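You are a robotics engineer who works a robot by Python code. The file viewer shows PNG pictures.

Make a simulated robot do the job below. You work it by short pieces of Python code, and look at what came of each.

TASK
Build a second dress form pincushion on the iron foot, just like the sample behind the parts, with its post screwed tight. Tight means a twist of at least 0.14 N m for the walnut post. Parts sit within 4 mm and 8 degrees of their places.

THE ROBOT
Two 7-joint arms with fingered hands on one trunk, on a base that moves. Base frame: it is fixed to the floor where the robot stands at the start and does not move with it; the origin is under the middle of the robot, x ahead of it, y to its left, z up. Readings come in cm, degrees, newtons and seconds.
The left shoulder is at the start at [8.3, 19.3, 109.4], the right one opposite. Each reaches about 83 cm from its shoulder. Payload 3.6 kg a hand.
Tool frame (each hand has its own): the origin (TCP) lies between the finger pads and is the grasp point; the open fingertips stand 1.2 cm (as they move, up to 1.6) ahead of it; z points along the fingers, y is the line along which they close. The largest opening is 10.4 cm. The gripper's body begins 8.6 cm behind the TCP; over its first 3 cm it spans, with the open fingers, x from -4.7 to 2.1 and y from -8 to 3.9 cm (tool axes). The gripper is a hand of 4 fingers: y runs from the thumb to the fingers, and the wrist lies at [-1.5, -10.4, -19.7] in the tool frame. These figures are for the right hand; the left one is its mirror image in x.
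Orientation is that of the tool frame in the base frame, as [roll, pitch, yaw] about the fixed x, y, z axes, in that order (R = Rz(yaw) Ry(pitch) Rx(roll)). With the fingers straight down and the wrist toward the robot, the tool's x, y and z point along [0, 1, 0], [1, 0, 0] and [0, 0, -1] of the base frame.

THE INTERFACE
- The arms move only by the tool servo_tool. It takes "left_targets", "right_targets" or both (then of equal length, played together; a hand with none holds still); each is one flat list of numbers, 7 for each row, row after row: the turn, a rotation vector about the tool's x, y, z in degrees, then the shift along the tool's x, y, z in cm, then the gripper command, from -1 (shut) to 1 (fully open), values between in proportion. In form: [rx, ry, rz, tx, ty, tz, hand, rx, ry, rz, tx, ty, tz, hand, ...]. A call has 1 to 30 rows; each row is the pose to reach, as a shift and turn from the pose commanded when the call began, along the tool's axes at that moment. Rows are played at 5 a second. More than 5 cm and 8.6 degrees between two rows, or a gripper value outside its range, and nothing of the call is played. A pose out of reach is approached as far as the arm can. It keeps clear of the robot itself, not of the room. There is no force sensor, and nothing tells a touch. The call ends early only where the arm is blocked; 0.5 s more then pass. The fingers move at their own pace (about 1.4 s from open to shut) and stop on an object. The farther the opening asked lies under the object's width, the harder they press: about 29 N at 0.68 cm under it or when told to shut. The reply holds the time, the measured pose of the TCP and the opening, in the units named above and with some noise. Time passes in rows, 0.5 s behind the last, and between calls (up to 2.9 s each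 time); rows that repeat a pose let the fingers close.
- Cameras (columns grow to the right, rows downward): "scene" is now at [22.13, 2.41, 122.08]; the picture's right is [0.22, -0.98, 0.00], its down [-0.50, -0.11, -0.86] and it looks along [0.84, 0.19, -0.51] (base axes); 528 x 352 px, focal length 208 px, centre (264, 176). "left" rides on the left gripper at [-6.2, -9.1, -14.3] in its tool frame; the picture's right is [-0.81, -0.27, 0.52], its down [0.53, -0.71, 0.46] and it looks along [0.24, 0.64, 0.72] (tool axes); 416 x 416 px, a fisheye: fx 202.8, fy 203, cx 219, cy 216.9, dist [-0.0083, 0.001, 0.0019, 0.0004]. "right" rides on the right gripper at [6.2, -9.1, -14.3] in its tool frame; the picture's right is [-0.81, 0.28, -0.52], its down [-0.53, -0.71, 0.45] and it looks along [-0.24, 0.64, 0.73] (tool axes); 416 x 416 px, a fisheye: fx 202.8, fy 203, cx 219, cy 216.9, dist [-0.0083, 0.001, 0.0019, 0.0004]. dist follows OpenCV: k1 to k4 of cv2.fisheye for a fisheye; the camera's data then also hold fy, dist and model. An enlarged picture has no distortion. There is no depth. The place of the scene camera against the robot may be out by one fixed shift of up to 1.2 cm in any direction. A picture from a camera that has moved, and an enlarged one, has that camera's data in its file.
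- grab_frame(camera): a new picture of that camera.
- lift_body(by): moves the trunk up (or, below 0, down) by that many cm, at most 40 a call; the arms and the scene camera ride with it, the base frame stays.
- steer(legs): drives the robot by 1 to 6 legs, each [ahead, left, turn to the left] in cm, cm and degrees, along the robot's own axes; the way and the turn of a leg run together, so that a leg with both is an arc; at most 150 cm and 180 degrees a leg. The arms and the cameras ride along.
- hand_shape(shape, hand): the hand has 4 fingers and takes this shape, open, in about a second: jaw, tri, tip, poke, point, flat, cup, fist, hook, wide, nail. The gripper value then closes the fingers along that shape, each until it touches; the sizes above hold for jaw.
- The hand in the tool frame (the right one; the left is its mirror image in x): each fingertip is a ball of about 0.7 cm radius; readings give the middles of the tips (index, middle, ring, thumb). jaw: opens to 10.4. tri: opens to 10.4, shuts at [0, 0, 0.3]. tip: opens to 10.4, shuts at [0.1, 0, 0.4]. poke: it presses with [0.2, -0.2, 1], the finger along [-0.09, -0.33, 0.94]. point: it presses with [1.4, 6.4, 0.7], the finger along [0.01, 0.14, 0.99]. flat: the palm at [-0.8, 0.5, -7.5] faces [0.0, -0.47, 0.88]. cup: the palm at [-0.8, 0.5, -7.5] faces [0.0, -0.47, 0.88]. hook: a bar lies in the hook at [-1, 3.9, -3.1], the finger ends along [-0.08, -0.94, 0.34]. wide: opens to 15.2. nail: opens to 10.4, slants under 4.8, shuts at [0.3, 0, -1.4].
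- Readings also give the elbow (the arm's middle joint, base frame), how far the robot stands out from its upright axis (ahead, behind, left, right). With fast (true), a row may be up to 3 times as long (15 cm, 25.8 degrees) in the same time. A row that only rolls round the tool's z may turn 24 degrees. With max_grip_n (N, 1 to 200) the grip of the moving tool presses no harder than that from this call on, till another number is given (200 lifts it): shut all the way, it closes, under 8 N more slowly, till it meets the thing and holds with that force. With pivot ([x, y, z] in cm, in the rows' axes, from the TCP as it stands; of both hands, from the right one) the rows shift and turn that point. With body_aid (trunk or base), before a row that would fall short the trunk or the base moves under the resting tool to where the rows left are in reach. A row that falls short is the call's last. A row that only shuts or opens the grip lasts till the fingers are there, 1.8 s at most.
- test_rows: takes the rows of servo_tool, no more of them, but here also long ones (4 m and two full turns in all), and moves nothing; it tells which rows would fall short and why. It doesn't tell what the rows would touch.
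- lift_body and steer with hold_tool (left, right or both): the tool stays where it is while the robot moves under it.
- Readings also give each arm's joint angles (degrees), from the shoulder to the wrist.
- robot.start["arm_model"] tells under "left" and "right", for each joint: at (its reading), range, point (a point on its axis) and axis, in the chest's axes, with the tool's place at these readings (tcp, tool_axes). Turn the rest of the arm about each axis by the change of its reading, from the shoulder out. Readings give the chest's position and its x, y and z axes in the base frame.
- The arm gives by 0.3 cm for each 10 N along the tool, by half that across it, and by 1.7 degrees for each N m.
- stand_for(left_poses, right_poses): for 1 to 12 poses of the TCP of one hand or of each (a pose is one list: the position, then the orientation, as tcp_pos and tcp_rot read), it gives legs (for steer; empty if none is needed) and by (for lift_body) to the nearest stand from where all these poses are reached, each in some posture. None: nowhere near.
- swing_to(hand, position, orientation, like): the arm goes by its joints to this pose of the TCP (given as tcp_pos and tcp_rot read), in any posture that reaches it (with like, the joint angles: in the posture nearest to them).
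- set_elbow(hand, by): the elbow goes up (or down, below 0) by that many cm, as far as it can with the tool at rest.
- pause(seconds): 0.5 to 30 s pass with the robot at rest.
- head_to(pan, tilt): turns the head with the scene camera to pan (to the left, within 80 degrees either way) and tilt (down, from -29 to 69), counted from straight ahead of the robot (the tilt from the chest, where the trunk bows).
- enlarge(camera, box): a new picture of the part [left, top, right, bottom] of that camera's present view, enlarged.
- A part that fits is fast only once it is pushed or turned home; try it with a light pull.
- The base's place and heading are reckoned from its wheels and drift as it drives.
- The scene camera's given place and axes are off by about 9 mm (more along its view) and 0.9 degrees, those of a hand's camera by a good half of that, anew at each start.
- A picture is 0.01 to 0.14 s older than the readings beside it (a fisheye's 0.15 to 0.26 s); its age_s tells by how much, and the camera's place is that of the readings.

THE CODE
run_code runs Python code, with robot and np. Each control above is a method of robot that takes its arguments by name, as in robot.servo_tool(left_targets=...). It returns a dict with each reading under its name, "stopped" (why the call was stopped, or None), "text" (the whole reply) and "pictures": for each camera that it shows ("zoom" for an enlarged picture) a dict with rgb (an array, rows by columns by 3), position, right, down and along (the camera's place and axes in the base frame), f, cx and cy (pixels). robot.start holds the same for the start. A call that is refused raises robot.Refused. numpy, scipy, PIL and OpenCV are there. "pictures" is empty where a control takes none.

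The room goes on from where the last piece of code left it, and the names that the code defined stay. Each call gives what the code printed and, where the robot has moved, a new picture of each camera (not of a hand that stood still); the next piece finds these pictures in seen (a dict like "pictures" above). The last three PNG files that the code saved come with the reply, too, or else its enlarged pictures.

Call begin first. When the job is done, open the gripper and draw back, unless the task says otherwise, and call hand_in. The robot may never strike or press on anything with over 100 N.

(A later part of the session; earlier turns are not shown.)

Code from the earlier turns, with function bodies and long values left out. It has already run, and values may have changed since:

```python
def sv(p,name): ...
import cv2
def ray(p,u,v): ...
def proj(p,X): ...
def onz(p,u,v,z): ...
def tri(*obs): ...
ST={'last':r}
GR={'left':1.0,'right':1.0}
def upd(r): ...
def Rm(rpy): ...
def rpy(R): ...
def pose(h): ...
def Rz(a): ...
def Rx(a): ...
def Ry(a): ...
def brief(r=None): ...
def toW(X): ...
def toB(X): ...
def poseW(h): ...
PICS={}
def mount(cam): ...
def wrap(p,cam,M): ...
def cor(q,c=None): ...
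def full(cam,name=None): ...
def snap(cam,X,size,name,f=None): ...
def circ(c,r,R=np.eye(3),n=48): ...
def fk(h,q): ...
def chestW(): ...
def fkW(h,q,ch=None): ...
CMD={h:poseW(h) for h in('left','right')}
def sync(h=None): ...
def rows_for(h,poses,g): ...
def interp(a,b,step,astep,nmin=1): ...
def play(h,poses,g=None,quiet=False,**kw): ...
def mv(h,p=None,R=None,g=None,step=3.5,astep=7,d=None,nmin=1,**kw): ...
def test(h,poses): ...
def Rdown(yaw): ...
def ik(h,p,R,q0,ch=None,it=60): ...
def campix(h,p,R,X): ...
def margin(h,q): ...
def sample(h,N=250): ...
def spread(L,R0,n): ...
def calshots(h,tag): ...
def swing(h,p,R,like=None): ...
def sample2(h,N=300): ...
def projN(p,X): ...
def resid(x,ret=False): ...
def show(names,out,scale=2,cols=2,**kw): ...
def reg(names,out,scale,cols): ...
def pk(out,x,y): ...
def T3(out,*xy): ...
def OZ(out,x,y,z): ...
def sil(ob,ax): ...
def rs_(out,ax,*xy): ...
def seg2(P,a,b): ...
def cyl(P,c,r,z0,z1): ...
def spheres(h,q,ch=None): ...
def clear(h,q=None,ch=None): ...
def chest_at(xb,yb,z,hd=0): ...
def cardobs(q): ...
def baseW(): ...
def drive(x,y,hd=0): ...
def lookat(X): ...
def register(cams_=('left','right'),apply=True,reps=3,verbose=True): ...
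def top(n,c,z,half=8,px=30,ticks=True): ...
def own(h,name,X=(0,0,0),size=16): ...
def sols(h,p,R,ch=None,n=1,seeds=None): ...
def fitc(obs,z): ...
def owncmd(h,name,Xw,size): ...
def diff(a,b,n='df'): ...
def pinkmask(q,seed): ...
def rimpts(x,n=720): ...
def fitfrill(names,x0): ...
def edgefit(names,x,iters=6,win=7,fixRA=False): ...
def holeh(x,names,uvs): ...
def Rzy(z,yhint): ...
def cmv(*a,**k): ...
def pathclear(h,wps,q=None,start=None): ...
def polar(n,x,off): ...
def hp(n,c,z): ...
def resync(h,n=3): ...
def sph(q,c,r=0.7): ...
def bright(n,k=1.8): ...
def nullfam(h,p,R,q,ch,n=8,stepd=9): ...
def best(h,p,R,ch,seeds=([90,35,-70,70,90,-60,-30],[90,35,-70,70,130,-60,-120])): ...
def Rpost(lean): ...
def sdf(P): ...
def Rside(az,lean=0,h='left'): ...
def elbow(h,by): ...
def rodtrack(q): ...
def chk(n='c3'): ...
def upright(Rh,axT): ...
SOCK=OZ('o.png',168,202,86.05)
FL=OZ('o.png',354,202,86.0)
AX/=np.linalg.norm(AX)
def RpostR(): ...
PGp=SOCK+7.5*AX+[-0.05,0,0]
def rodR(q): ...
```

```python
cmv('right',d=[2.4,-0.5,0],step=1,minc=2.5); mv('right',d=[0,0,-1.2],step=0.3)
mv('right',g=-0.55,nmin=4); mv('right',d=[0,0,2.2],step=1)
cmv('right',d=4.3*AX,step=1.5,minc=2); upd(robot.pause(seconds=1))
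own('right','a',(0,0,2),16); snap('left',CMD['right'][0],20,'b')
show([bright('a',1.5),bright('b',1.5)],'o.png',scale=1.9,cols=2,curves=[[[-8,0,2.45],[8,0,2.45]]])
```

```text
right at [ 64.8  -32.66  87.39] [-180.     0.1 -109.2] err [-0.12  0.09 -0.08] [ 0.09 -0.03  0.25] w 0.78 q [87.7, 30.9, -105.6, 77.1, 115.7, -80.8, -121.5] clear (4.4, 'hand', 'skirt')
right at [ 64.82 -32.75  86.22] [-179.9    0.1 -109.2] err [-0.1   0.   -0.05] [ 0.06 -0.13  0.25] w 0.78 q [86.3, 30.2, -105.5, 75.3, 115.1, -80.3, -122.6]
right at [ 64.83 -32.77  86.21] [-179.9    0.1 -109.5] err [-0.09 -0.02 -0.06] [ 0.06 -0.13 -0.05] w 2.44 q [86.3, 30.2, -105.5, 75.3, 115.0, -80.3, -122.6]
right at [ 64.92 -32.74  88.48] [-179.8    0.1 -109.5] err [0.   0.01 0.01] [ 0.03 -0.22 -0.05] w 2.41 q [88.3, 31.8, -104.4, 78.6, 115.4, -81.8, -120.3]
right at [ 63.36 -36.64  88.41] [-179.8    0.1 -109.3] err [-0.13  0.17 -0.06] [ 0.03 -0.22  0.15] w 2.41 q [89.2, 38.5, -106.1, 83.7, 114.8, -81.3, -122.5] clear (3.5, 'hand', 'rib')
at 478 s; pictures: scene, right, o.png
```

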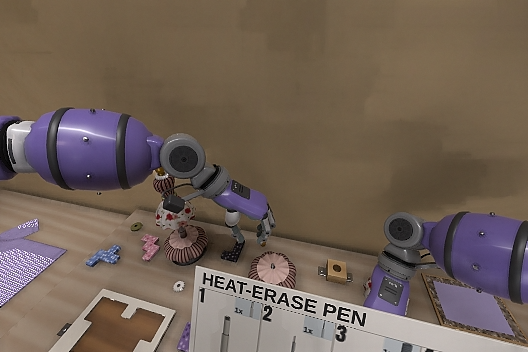

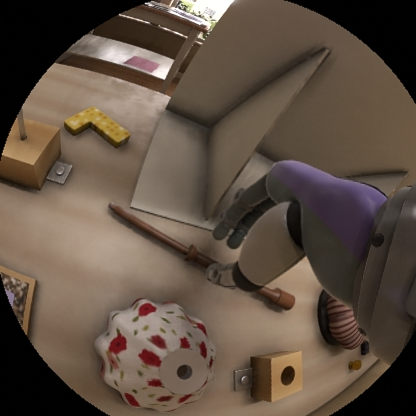

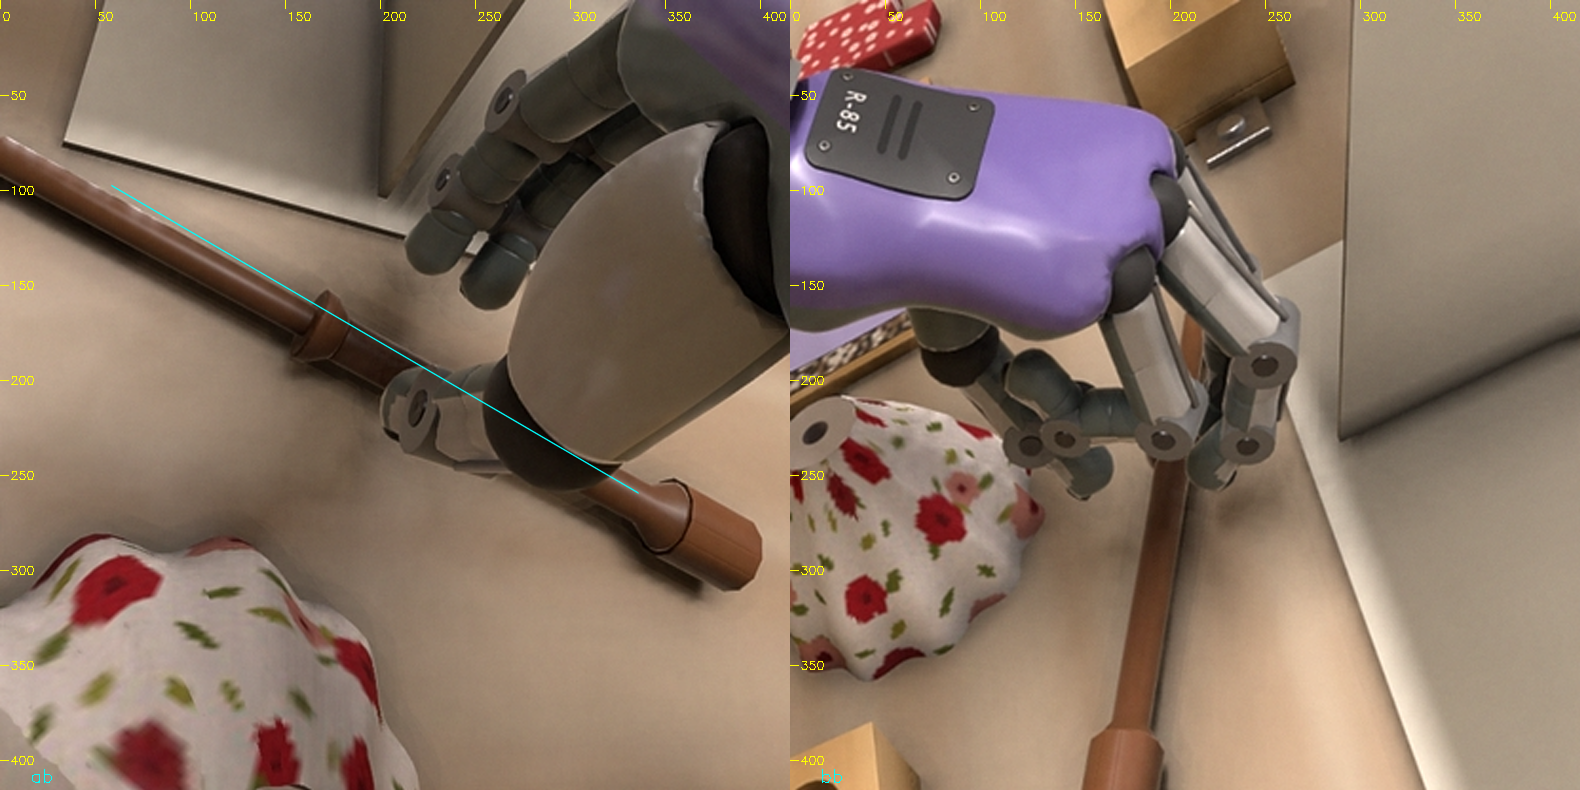

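```python
f_=OZ('o.png',318,327,2.43); s_=OZ('o.png',665,516,2.35); print(f_,s_); a_=(f_-s_)/np.linalg.norm(f_-s_); ang=np.degrees(np.arctan2(a_[1],a_[0])); print(ang)
pc,Rc=CMD['right']; g_=f_-2.7*a_; PGp=pc+Rc@np.array([g_[0],g_[1],0]); PGp[2]=86.17; RGp=Rc@Rz(ang); print(PGp)
HOLE=np.array([75.8,-29.1,88.3])
RH=Rside(-108,2,'right'); botT0=np.array([-11.6,0,0.2])
route=[(PGp+[1,0,9],RGp),([66,-38,107],RGp),([65.5,-38,118],RGp),([68,-37,119],Rdown(85)),([72,-34,117],Rdown(25)@Ry(35)),([75.8,-30,110],RH),(HOLE+[0,0,1.2]-RH@botT0,RH)]
q=np.array(ST['last']['right_joint angles']); cur=(PGp,RGp); nrow=0
for w in route+[(HOLE+[0,0,-2.5]-RH@botT0,RH)]:
    w=(np.array(w[0],float),w[1]); cs_=[]
    for pp,RR in interp(cur,w,3,7):
        q,e=ik('right',pp,RR,q,it=20); nrow+=1; D=sdf(np.array([pp+RR@[x_,0,0] for x_ in(-11.8,-6,6,11.4)])); D.pop('table'); D.pop('holder')
        cs_.append((clear('right',q),round(margin('right',q)),min((round(float(d.min()),1),k) for k,d in D.items())))
    print(min(c[0] for c in cs_),min(c[1] for c in cs_),min(c[2] for c in cs_),np.round(q)); cur=w
print(nrow, test('right',[(np.array(a,float),b) for a,b in route]))
```

```text
[ 2.24 -0.51  2.43] [-8.95 -0.26  2.35]
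-1.2538290400420151
[ 64.06 -36.52  86.17]
(3.0, 'hand', 'skirt') 27 (5.1, 'skirt') [  96.   39. -104.   86.  119.  -88. -120.]
(3.8, 'wrist', 'wall') 15 (8.3, 'card') [ 108.   43.  -99.   89.  126. -100. -115.]
(3.9, 'wrist', 'wall') 5 (7.0, 'card') [ 118.   43.  -95.   88.  135. -110. -109.]
(4.4, 'wrist', 'wall') 8 (5.2, 'wall') [ 127.   61. -101.  105.  129.  -69.  -45.]
(6.1, 'hand', 'wall') 34 (5.0, 'wall') [ 127.   65. -113.  108.  124.  -42.   15.]
(3.1, 'hand', 'wall') 1 (9.0, 'wall') [ 53.  55. -54.  93. 162. -33. -13.]
(3.1, 'hand', 'wall') 2 (7.3, 'skirt') [ 45.  46. -53.  80. 162. -39. -24.]
(1.6, 'wrist', 'skirt') 2 (7.2, 'skirt') [ 44.  42. -52.  72. 162. -44. -29.]
46 every row is in reach
right fingertips at the last pose, as now bent (base frame): [[135.2, -7.2, 101.9], [135.3, -7.2, 100.1], [138.1, -13.1, 98.7], [132.8, -10.2, 101.0]]
at 478 s; pictures: scene
```

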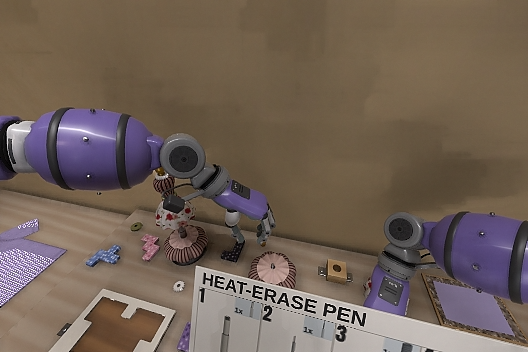

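```python
def simroute(h,route,start,q,ends=(-11.8,-6,6,11.4)):
    cur=start; nrow=0
    for w in route:
        w=(np.array(w[0],float),w[1]); cs_=[]
        for pp,RR in interp(cur,w,3,7):
            q,e=ik(h,pp,RR,q,it=20); nrow+=1; D=sdf(np.array([pp+RR@[x_,0,0] for x_ in ends])); D.pop('table'); D.pop('holder')
            cs_.append((clear(h,q),round(margin(h,q)),min((round(float(d.min()),1),k) for k,d in D.items())))
        print(min(c[0] for c in cs_),min(c[1] for c in cs_),min(c[2] for c in cs_),np.round(q)); cur=w
    print(nrow)
route=[(PGp+[1,0,9],RGp),([66,-38,107],RGp),([66,-37,117],Rdown(140)),([70,-34,118],Rdown(75)),([73,-32,118],Rdown(0)),([75.5,-30,115],RH),(HOLE+[0,0,1.2]-RH@botT0,RH)]
simroute('right',route+[(HOLE+[0,0,-2.5]-RH@botT0,RH)],(PGp,RGp),np.array(ST['last']['right_joint angles']))
print(test('right',[(np.array(a,float),b) for a,b in route]))
```

```text
(3.0, 'hand', 'skirt') 27 (5.1, 'skirt') [  96.   39. -104.   86.  119.  -88. -120.]
(3.8, 'wrist', 'wall') 15 (8.3, 'card') [ 108.   43.  -99.   89.  126. -100. -115.]
(4.0, 'wrist', 'wall') 15 (4.6, 'card') [118.  47. -95.  91. 136. -98. -93.]
(5.5, 'wrist', 'wall') 21 (3.6, 'wall') [ 127.   57. -103.  106.  122.  -61.  -32.]
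(7.1, 'hand', 'wall') 23 (3.8, 'wall') [ 142.   44. -117.  121.   77.  -67.   79.]
(3.4, 'hand', 'wall') 1 (9.4, 'wall') [ 59.  60. -57.  99. 162. -30.  -6.]
(3.1, 'hand', 'wall') 1 (7.3, 'skirt') [ 46.  46. -53.  80. 163. -39. -25.]
(1.6, 'wrist', 'skirt') 1 (7.2, 'skirt') [ 44.  42. -53.  72. 163. -44. -29.]
53
every row is in reach
right fingertips at the last pose, as now bent (base frame): [[135.2, -7.2, 101.9], [135.3, -7.2, 100.1], [138.1, -13.1, 98.7], [132.8, -10.2, 101.0]]
at 478 s; pictures: scene
```

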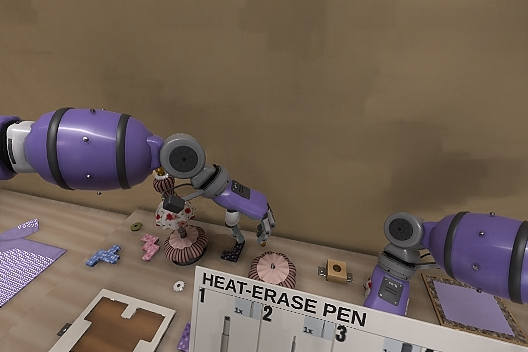

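```python
route=[(PGp+[1,0,9],RGp),([66,-38,107],RGp),([66,-37,117],Rdown(140)),([69,-34,119],Rdown(75)),([69,-30,120],Rdown(-10)),([70,-29,119],Rside(-128,2,'right')),([75,-29.5,108],Rside(-112,2,'right')),(HOLE+[0,0,1.2]-RH@botT0,RH)]
simroute('right',route+[(HOLE+[0,0,-2.5]-RH@botT0,RH)],(PGp,RGp),np.array(ST['last']['right_joint angles']))
print(test('right',[(np.array(a,float),b) for a,b in route]))
```

```text
(3.0, 'hand', 'skirt') 27 (5.1, 'skirt') [  96.   39. -104.   86.  119.  -88. -120.]
(3.8, 'wrist', 'wall') 15 (8.3, 'card') [ 108.   43.  -99.   89.  126. -100. -115.]
(4.0, 'wrist', 'wall') 15 (4.6, 'card') [118.  47. -95.  91. 136. -98. -93.]
(5.6, 'wrist', 'wall') 21 (4.6, 'wall') [ 128.   59. -102.  108.  122.  -62.  -30.]
(10.8, 'hand', 'wall') 16 (5.0, 'wall') [ 147.   39. -115.  126.   81.  -76.   96.]
(1.7, 'wrist', 'card') 1 (11.7, 'card') [ 42.  72. -45. 132. -14. -10. 171.]
(0.4, 'wrist', 'card') 2 (9.9, 'skirt') [ 44.  54. -49.  96. -20.  27. 165.]
(3.1, 'hand', 'wall') 9 (7.3, 'skirt') [ 44.  45. -50.  80. -22.  40. 158.]
(1.6, 'wrist', 'skirt') 16 (7.2, 'skirt') [ 42.  41. -49.  72. -22.  44. 154.]
58
every row is in reach
right fingertips at the last pose, as now bent (base frame): [[135.2, -7.2, 101.9], [135.3, -7.2, 100.1], [138.1, -13.1, 98.7], [132.8, -10.2, 101.0]]
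at 478 s; pictures: scene
```

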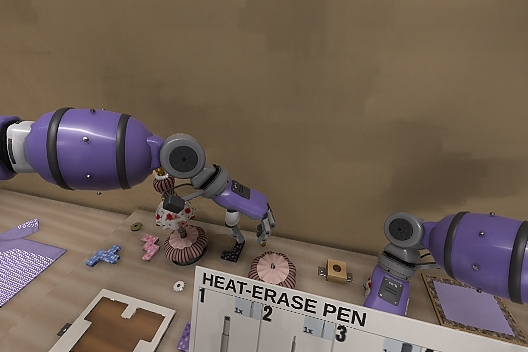

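```python
route=[(PGp+[1,0,9],RGp),([66,-38,107],RGp),([66,-37,117],Rdown(140)),([69,-34,120],Rdown(75)),([70,-29,122],Rdown(-5)),([71,-28,122],Rside(-121,4,'right')),([75.6,-29.5,116],Rside(-110,4,'right')),(HOLE+[0,0,1.2]-RH@botT0,RH)]
for w in route: cmv('right',w[0],w[1],minc=2,seg=6)
cmv('right',d=[0,0,-3],minc=1.5)
print(toW(ST['last']['right_elbow']))
```

```text
right at [ 64.97 -36.52  95.21] [-179.8    0.1 -108.4] err [-0.09 -0.    0.04] [ 0.03 -0.22 -0.2 ] w 2.4 q [96.1, 39.6, -103.9, 86.5, 118.5, -87.9, -119.7] clear (5.0, 'wrist', 'wall')
right at [ 65.89 -38.09 107.  ] [-179.8    0.1 -108.4] err [-0.11 -0.09 -0.  ] [ 0.03 -0.22 -0.2 ] w 2.4 q [107.3, 43.6, -98.4, 89.9, 125.8, -100.0, -114.6] clear (4.0, 'wrist', 'wall')
right at [ 65.91 -36.94 117.07] [-179.7    0.  -129.6] err [-0.09  0.06  0.07] [-0.19 -0.23  0.4 ] w 2.4 q [117.7, 47.5, -95.4, 91.3, 136.4, -97.8, -92.5] clear (5.3, 'wrist', 'wall')
right at [ 68.94 -34.01 119.96] [-180.     0.4  165.1] err [-0.06 -0.01 -0.04] [-0.1  -0.39  0.1 ] w 2.4 q [128.9, 58.6, -101.0, 108.3, 122.4, -62.8, -29.3] clear (11.6, 'hand', 'wall')
right at [ 70.   -28.85 121.84] [180.    0.1  85.2] err [-0.    0.15 -0.16] [-0.1   0.01  0.2 ] w 2.4 q [148.5, 38.3, -113.3, 122.9, 84.5, -74.1, 88.0] clear (10.2, 'hand', 'wall')
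right at [ 70.9  -28.12 121.91] [178.5 -85.7  88.3] err [-0.1  -0.12 -0.09] [-0.3 -0.1  0. ] w 2.4 q [70.4, 73.9, -66.5, 128.1, 25.7, -3.1, 139.3] clear (6.1, 'wrist', 'card')
right at [ 75.54 -29.35 115.89] [180.  -85.9  97.9] err [-0.06  0.15 -0.11] [-0.1  -0.01  0.1 ] w 2.4 q [85.6, 64.7, -90.6, 102.9, 15.0, 23.8, 147.7] clear (3.6, 'hand', 'wall')
right at [ 75.68 -28.85 101.18] [175.  -87.9 104.7] err [-0.09  0.05  0.08] [-0.06 -0.2  -0.1 ] w 2.4 q [65.3, 51.3, -86.0, 80.8, 18.6, 38.8, 131.0] clear (3.2, 'hand', 'wall')
right at [ 75.67 -28.8   98.2 ] [177.8 -87.9 101.9] err [-0.09  0.1   0.1 ] [-0.08 -0.1  -0.1 ] w 2.4 q [62.6, 47.9, -85.9, 74.4, 18.5, 42.4, 129.2] clear (2.3, 'wrist', 'skirt')
[ 46.76 -60.01 113.86]
at 502 s; pictures: scene, right
```

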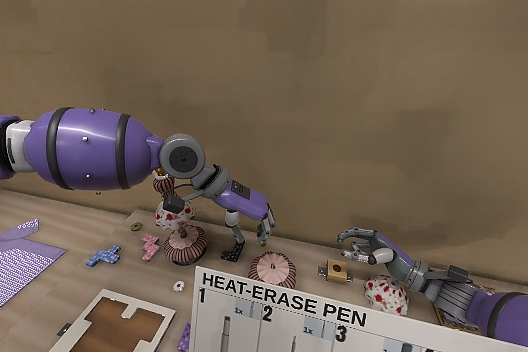

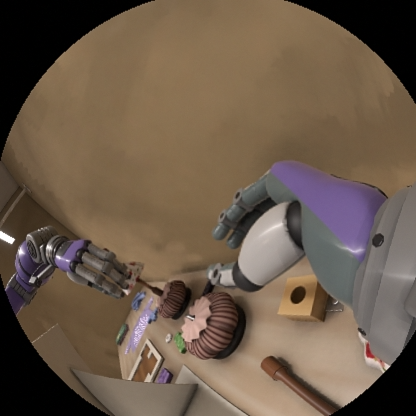

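```python
for w in route[::-1]: cmv('right',w[0],w[1],minc=2,seg=6)
cmv('right',PGp+[0,0,2],RGp,minc=2,seg=4,step=1.5); mv('right',PGp+[0,0,0.4],step=0.6); mv('right',PGp+[0,0,-0.05],step=0.2,g=-0.6)
own('right','a',(0,0,0),14); snap('left',PGp,8,'b')
show([bright('a',1.5),bright('b',1.5)],'o.png',scale=1.9,cols=2,curves=[[[-8,0,0.2],[8,0,0.2]]])
```

```text
right at [ 75.66 -28.81 101.11] [-179.8  -87.6   99.6] err [-0.11  0.09  0.01] [-0.4  -0.06 -0.  ] w 2.4 q [65.1, 51.3, -85.8, 80.8, 18.3, 38.6, 131.2] clear (3.3, 'hand', 'wall')
right at [ 75.48 -29.53 115.91] [180.  -86.   97.8] err [-0.12 -0.03 -0.09] [ 0. -0. -0.] w 2.4 q [84.9, 64.7, -89.7, 102.8, 14.1, 23.7, 148.5] clear (3.5, 'hand', 'wall')
right at [ 70.87 -27.93 121.87] [-177.6  -85.8   84.5] err [-0.13  0.07 -0.13] [-0.19  0.19  0.09] w 2.4 q [69.6, 73.6, -66.3, 127.9, 23.9, -3.2, 141.0] clear (6.0, 'wrist', 'card')
right at [ 69.93 -28.95 121.81] [179.9   0.1  85. ] err [-0.07  0.05 -0.19] [-0.11 -0.09 -0.  ] w 2.4 q [143.0, 39.7, -107.6, 123.0, 82.2, -78.5, 87.9] clear (10.4, 'hand', 'wall')
right at [ 68.94 -33.87 119.99] [-179.9    0.   165.3] err [-0.06  0.13 -0.01] [-0.1   0.03  0.3 ] w 2.4 q [126.7, 58.5, -97.4, 108.0, 121.6, -64.6, -28.4] clear (11.5, 'hand', 'wall')
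right at [ 65.93 -36.8  117.  ] [-179.9   -0.3 -130. ] err [-0.07  0.2  -0.  ] [-0.29  0.12 -0.  ] w 2.4 q [114.9, 47.4, -92.1, 90.9, 135.0, -99.0, -91.2] clear (5.1, 'wrist', 'wall')
right at [ 65.91 -37.99 106.79] [ 179.7   -0.1 -108.1] err [-0.09  0.01 -0.21] [-0.    0.32  0.1 ] w 2.4 q [104.8, 43.4, -95.2, 89.3, 124.5, -101.9, -114.1] clear (3.9, 'wrist', 'wall')
right at [ 64.98 -36.61  95.1 ] [ 180.    0. -108.] err [-0.09 -0.1  -0.07] [0.  0.  0.2] w 2.4 q [94.2, 39.8, -100.9, 86.2, 116.9, -89.7, -119.3] clear (4.8, 'wrist', 'wall')
right at [ 64.05 -36.64  88.04] [-180.     0.  -108.1] err [-0.01 -0.12 -0.13] [0.  0.  0.1] w 2.4 q [87.1, 37.0, -103.4, 81.0, 113.1, -83.6, -123.7] clear (3.1, 'hand', 'skirt')
right at [ 64.01 -36.48  86.44] [ 180.     0.1 -108.1] err [-0.05  0.03 -0.13] [ 0.1  -0.03  0.1 ] w 2.4 q [85.2, 36.0, -103.4, 78.8, 112.3, -82.8, -125.0]
right at [ 63.95 -36.46  86.26] [-179.9    0.1 -108.1] err [-0.11  0.05  0.14] [ 0.06 -0.13  0.1 ] w 1.97 q [84.8, 35.8, -103.3, 78.2, 112.1, -82.6, -125.3]
at 529 s; pictures: scene, right, o.png
```

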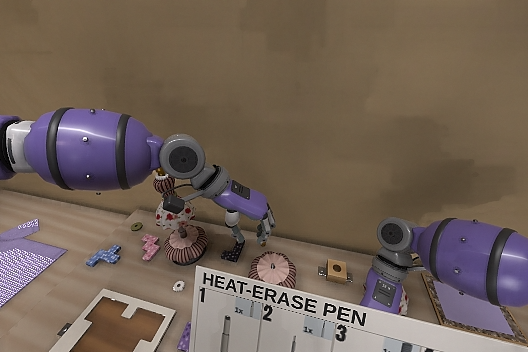

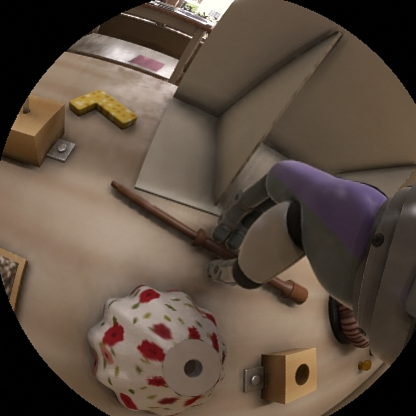

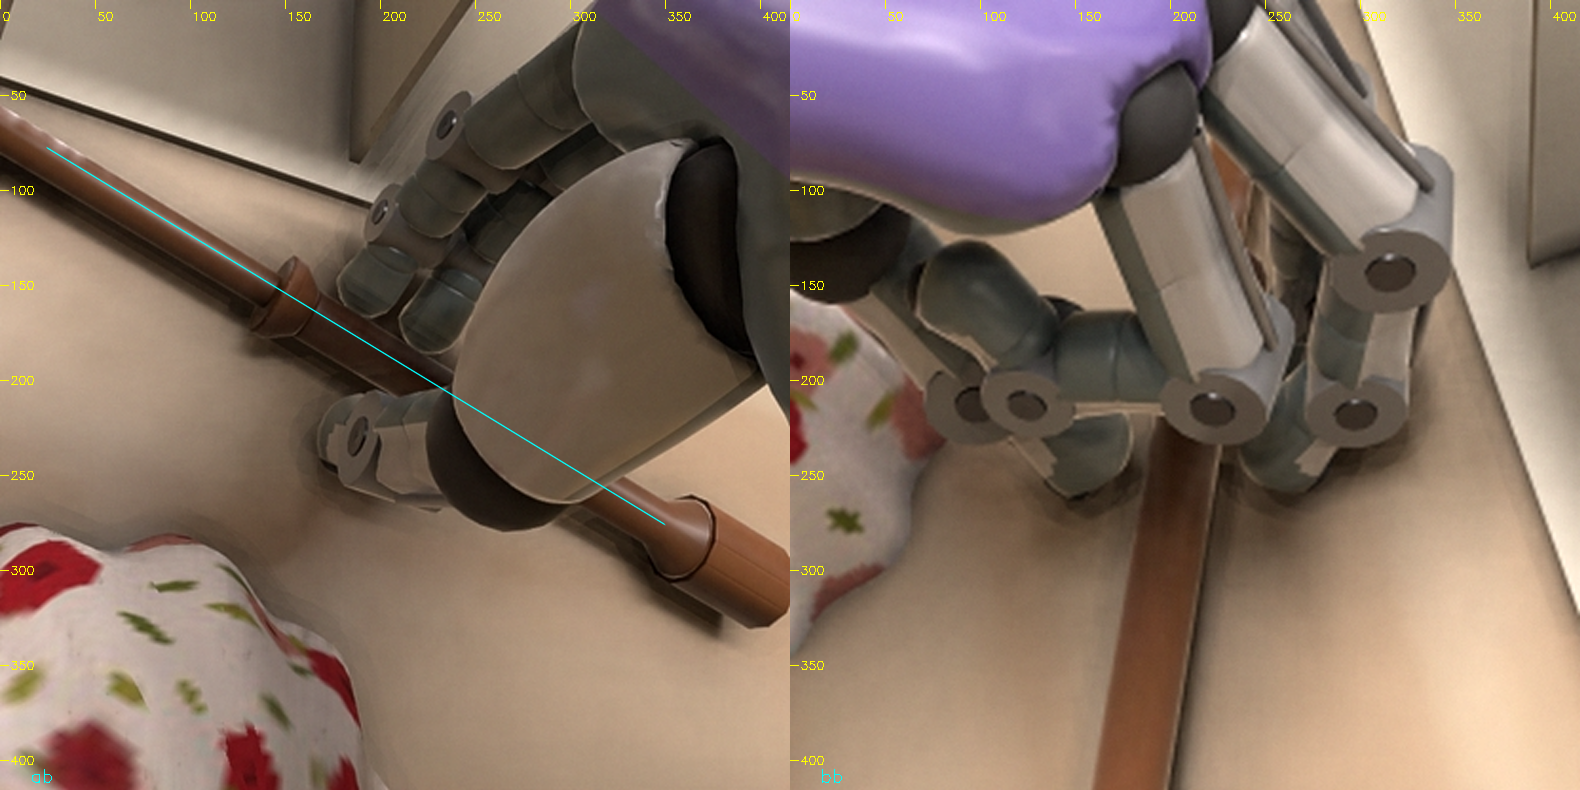

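```python
def rodR(q):
    im=cv2.GaussianBlur(np.ascontiguousarray(q['rgb']).astype('float32'),(0,0),0.8); m=(im[...,0]/(im[...,1]+1)>1.45)&(im[...,0]>22); out=[]
    for x,y0,y1 in((15,30,130),(180,155,205),(385,250,370)):
        ys=np.nonzero(m[y0:y1,x-3:x+4])[0]; out.append(round(float(ys.mean()+y0),1) if len(ys) else None)
    return out
def chkR(n): print(ST['last']['time'],rodR(own('right',n,(0,0,0),14)),ST['last']['right_gripper_width'],clear('right'))
mv('right',g=-1,max_grip_n=5,nmin=6,quiet=True); chkR('k0')
mv('right',d=[0,0,1.5],step=0.5,quiet=True); chkR('k1')
a,b=rodR(PICS['k0']),rodR(PICS['k1'])
if abs(a[1]-b[1])<5 and abs(a[0]-b[0])<15:
    rt=route[:-1]+[(HOLE+[0,0,2.5]-RH@botT0,RH)]
    for k,grp in enumerate([rt[:2],rt[2:4],rt[4:6],rt[6:]]):
        cur=CMD['right']; ps=[]
        for w in grp: w=(np.array(w[0],float),w[1]); ps+=interp(cur,w,4,8.3); cur=w
        if not play('right',ps,quiet=True): break
        chkR('k%d'%(k+2))
    fs,fl=full('scene'),full('left')
    snap('scene',HOLE+[0,0,2.5],14,'a',fs); snap('left',HOLE+[0,0,2.5],8,'b',fl); snap('scene',HOLE+[0,0,24],14,'a2',fs); snap('left',HOLE+[0,0,24],8,'b2',fl)
    show([bright('a',1.5),bright('b',1.5),bright('a2',1.8),bright('b2',1.8)],'o.png',scale=1.5,cols=2)
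    show(['k1','k3','k5'],'o2.png',scale=1.2,cols=3)
else: show(['k0','k1'],'o2.png',scale=1.5)
```

```text
530.5 [92.0, 179.5, 301.0] 0.73 (2.0, 'hand', 'skirt')
531.4 [84.6, 178.9, 310.2] 0.76 (2.8, 'hand', 'skirt')
532.9 [84.1, 178.8, 313.7] 0.76 (4.0, 'wrist', 'wall')
535.4 [78.7, 182.6, 311.9] 0.88 (11.5, 'hand', 'wall')
540.6 [79.1, 186.8, 310.0] 0.88 (5.9, 'wrist', 'card')
542.3 [76.8, 185.9, 310.7] 0.88 (3.1, 'hand', 'wall')
at 542 s; pictures: scene, right, o.png, o2.png
```

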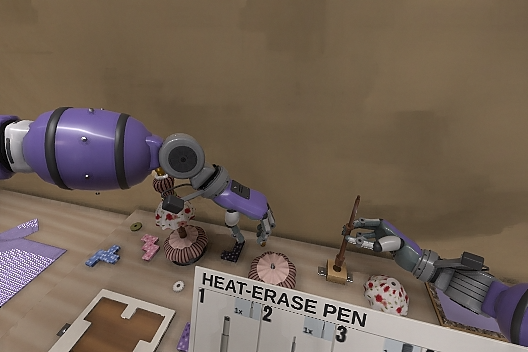

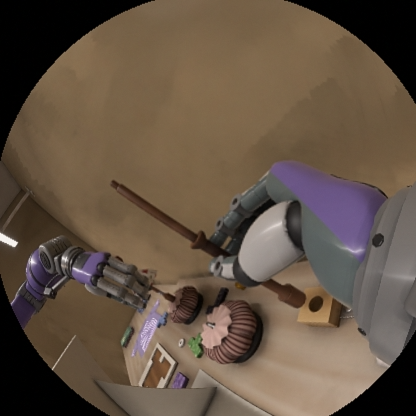

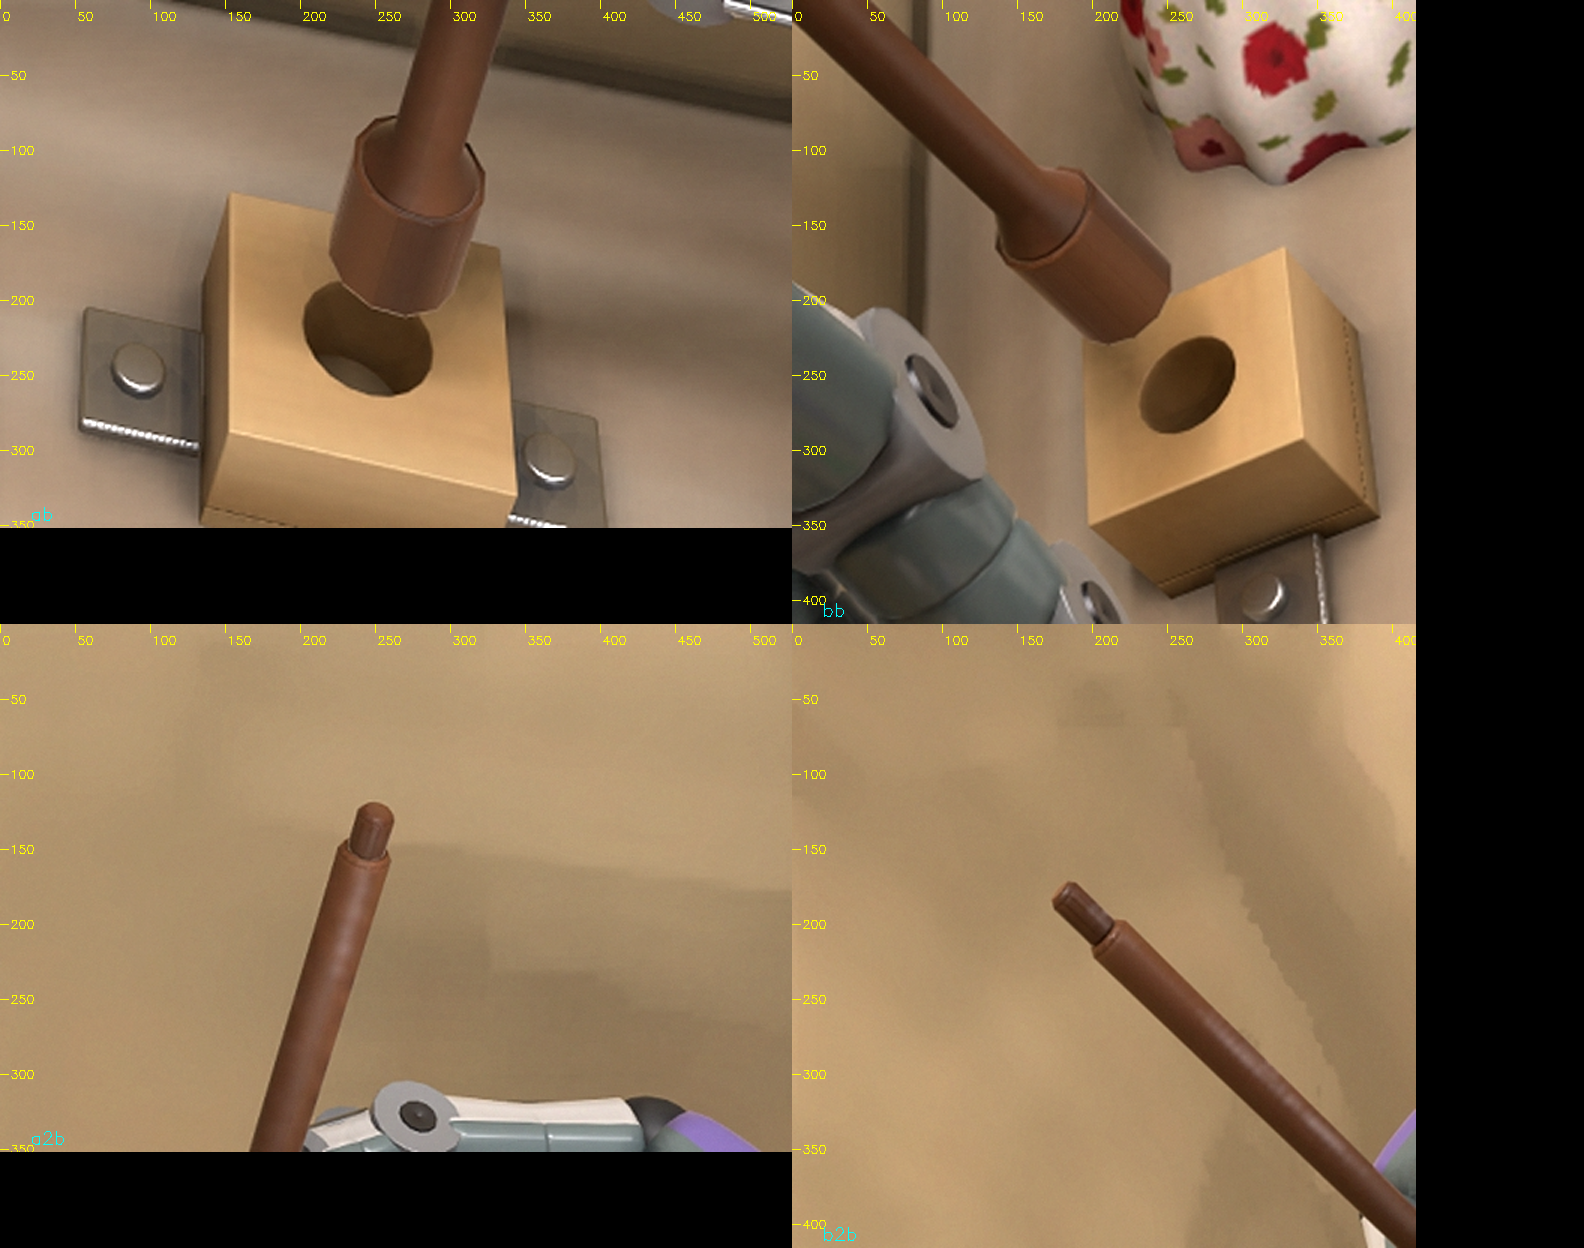

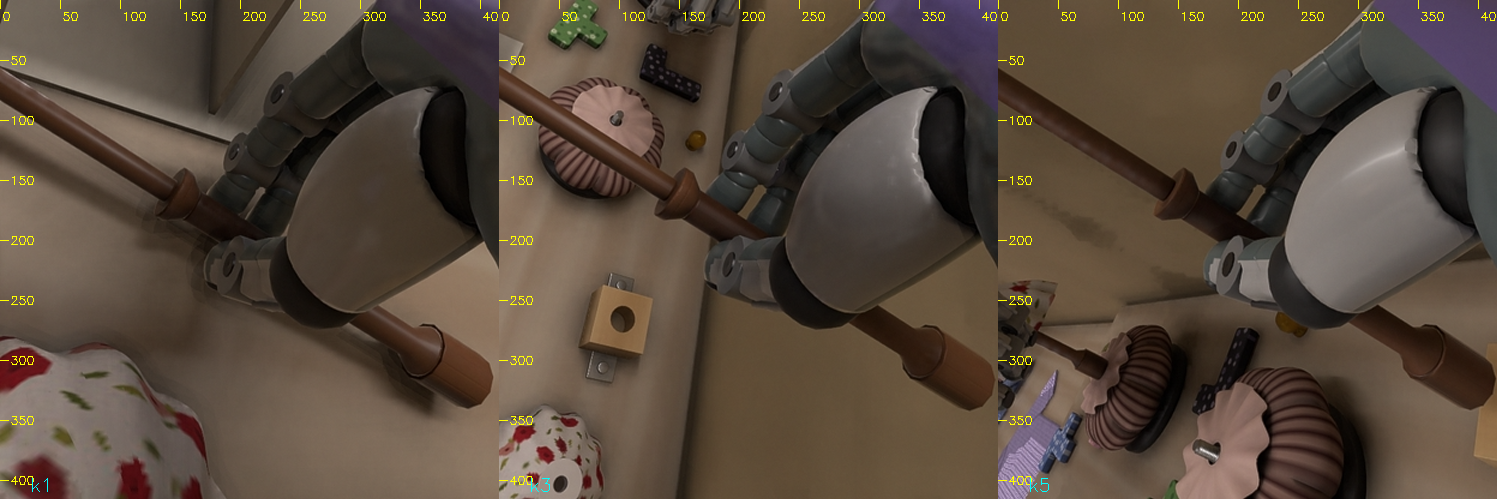

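```python
import inspect
Hh=T3('o.png',(368,338),(1188,385)); B=T3('o.png',(393,260),(1118,293)); B2=T3('o.png',(420,170),(1043,216)); Tp=T3('o.png',(375,816),(1065,894))
print(Hh,B,B2,Tp)
print(poseW('right'),CMD['right'],GR)
```

```text
(array([ 75.69, -29.07,  88.34]), array([0.13, 0.13])) (array([ 75.23, -28.88,  91.48]), array([0.09, 0.09])) (array([ 75.22, -28.83,  93.98]), array([0.14, 0.14])) (array([ 75.31, -28.36, 113.95]), array([0.09, 0.09]))
(array([ 75.73, -28.83, 102.16]), array([[-0.01,  0.99, -0.17],
       [ 0.03,  0.17,  0.99],
       [ 1.  ,  0.  , -0.03]])) (array([ 75.77, -28.9 , 102.4 ]), array([[-0.01,  0.99, -0.17],
       [ 0.03,  0.17,  0.98],
       [ 1.  ,  0.  , -0.03]])) {'left': -0.5, 'right': -1}
at 542 s; pictures: none, as the robot has not moved
```

View o.png

```text
The path o.png is not an absolute path, it should start with `/`. Maybe you meant /o.png?
```

```python
from scipy.spatial.transform import Rotation as Rot
Hh_=Hh[0];B_=B[0];Tp_=Tp[0]
ax=(Tp_-B_)/np.linalg.norm(Tp_-B_)
dR=Rot.from_rotvec(np.cross(ax,[0,0,1])).as_matrix()
pc,Rc=CMD['right']
tgt=Hh_+np.array([0,0,0.7])
w1=(tgt+dR@(pc-B_),dR@Rc)
print(w1)
cmv('right',w1[0],w1[1],step=1.2)
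snap('scene',Hh_+[0,0,1.5],10,'a');snap('left',Hh_+[0,0,1.5],10,'b')
show(['a','b'],'o.png',1.5,2)
print(poseW('right'))
```

```text
(array([ 76.19, -29.33,  99.96]), array([[-0.01,  0.99, -0.17],
       [ 0.01,  0.17,  0.99],
       [ 1.  ,  0.01, -0.01]]))
right at [ 75.94 -29.3   99.8 ] [158.1 -89.  121.6] err [-0.25  0.04 -0.16] [-0.2   0.02 -0.1 ] w 0.88 q [64.2, 49.3, -86.0, 76.0, 19.3, 42.6, 130.3] clear (2.7, 'hand', 'wall')
(array([ 75.94, -29.3 ,  99.8 ]), array([[-0.01,  0.99, -0.17],
       [ 0.01,  0.17,  0.99],
       [ 1.  ,  0.01, -0.02]]))
at 543 s; pictures: scene, right, o.png
```

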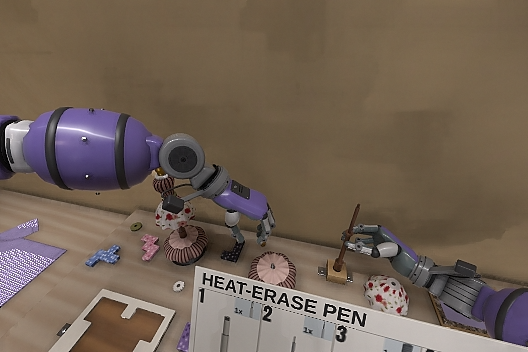

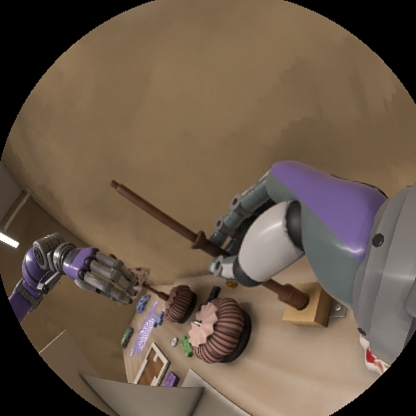

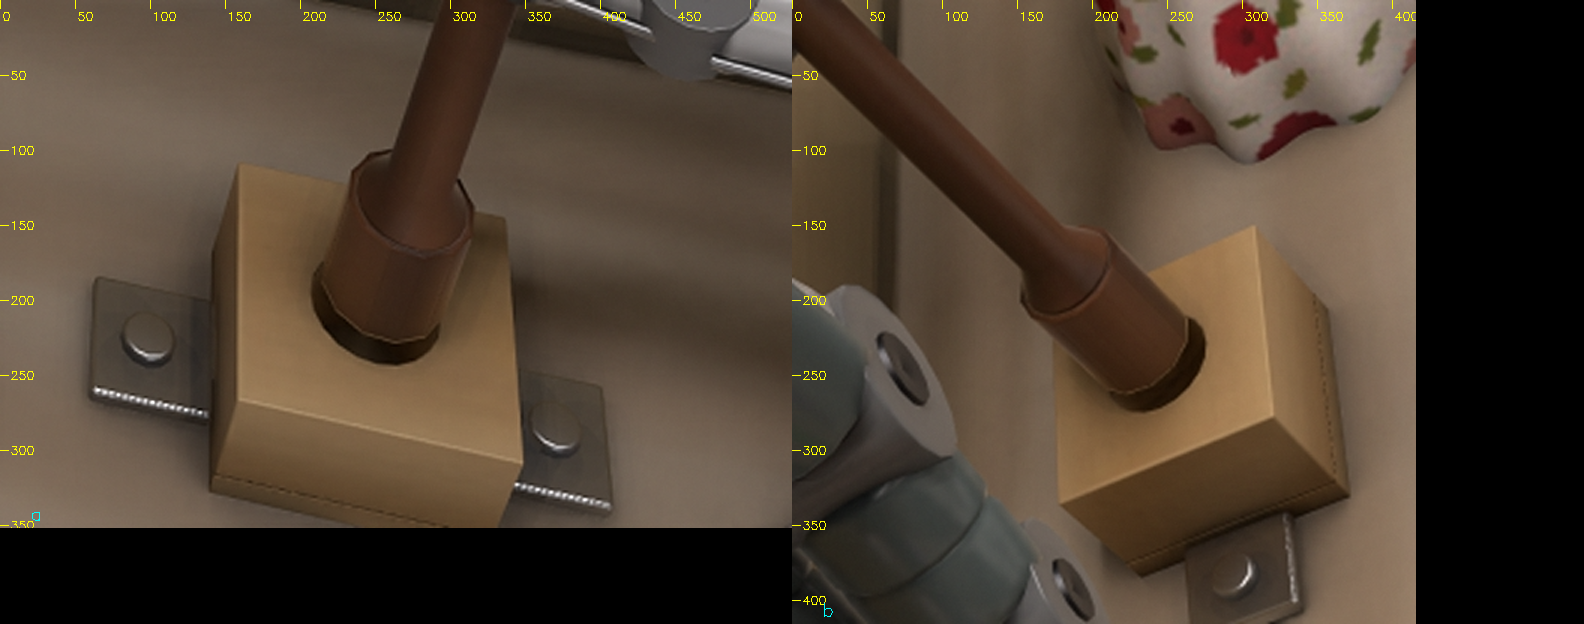

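```python
mv('right',d=[0,0,-1.0],step=0.6)
mv('right',d=[0,0,-1.2],step=0.6)
snap('scene',Hh_+[2,-4,5],26,'a');snap('left',Hh_+[0,-3,4],22,'b')
show(['a','b'],'o.png',1.5,2)
print(poseW('right'))
```

```text
right at [ 76.13 -29.23  98.94] [145.  -89.1 134.8] err [-0.06  0.1  -0.02] [ 0.01 -0.09  0.  ] w 0.88 q [63.4, 48.0, -85.9, 73.6, 19.2, 44.0, 129.8]
right at [ 76.21 -29.3   97.59] [152.8 -89.  127. ] err [ 0.02  0.04 -0.17] [-0.15 -0.06  0.  ] w 0.53 q [62.3, 46.5, -85.9, 70.8, 19.1, 45.6, 129.1]
(array([ 76.21, -29.3 ,  97.59]), array([[-0.01,  0.99, -0.17],
       [ 0.01,  0.17,  0.99],
       [ 1.  ,  0.01, -0.02]]))
at 545 s; pictures: scene, right, o.png
```

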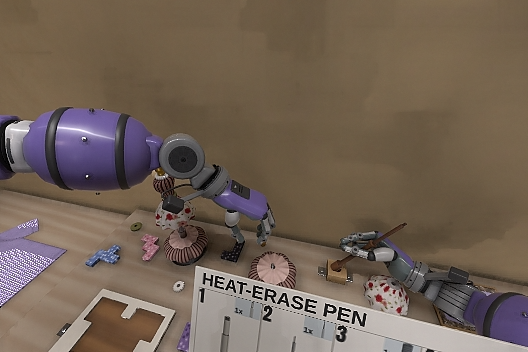

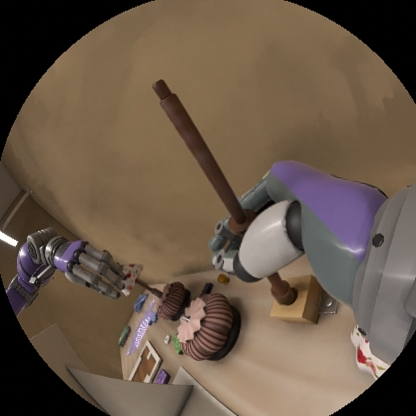

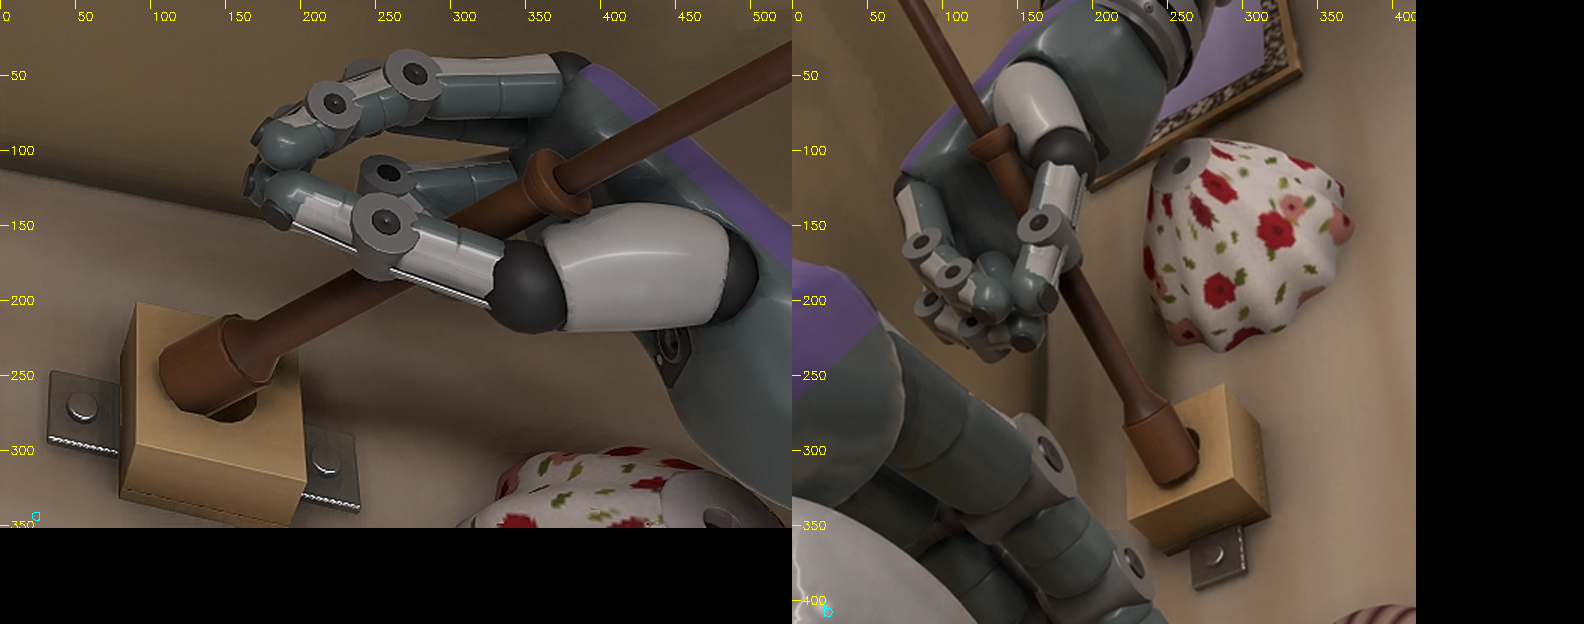

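```python
snap('scene',Hh_+[0,0,1],7,'a');snap('left',Hh_+[0,0,1],7,'b');snap('right',Hh_+[0,0,1],9,'c')
snap('scene',[76,-35,101],30,'d');snap('left',[76,-35,101],30,'e');own('right','f',(0,0,-3),22)
show(['a','b','c','d','e','fW'],'o.png',1.25,3)
print(ST['last'].keys())
```

```text
dict_keys(['stopped', 'text', 'time', 'left_tcp_pos', 'left_tcp_rot', 'left_gripper_width', 'left_shape', 'left_fingertips', 'left_joint angles', 'left_elbow', 'right_tcp_pos', 'right_tcp_rot', 'right_gripper_width', 'right_shape', 'right_fingertips', 'right_joint angles', 'right_elbow', "right joints allow a turn about the tool's z of", 'trunk travel left (down, up)', 'robot x, y, heading', 'stands out', 'chest position', 'chest axes', 'head pan, tilt', 'pictures'])
at 546 s; pictures: o.png
```

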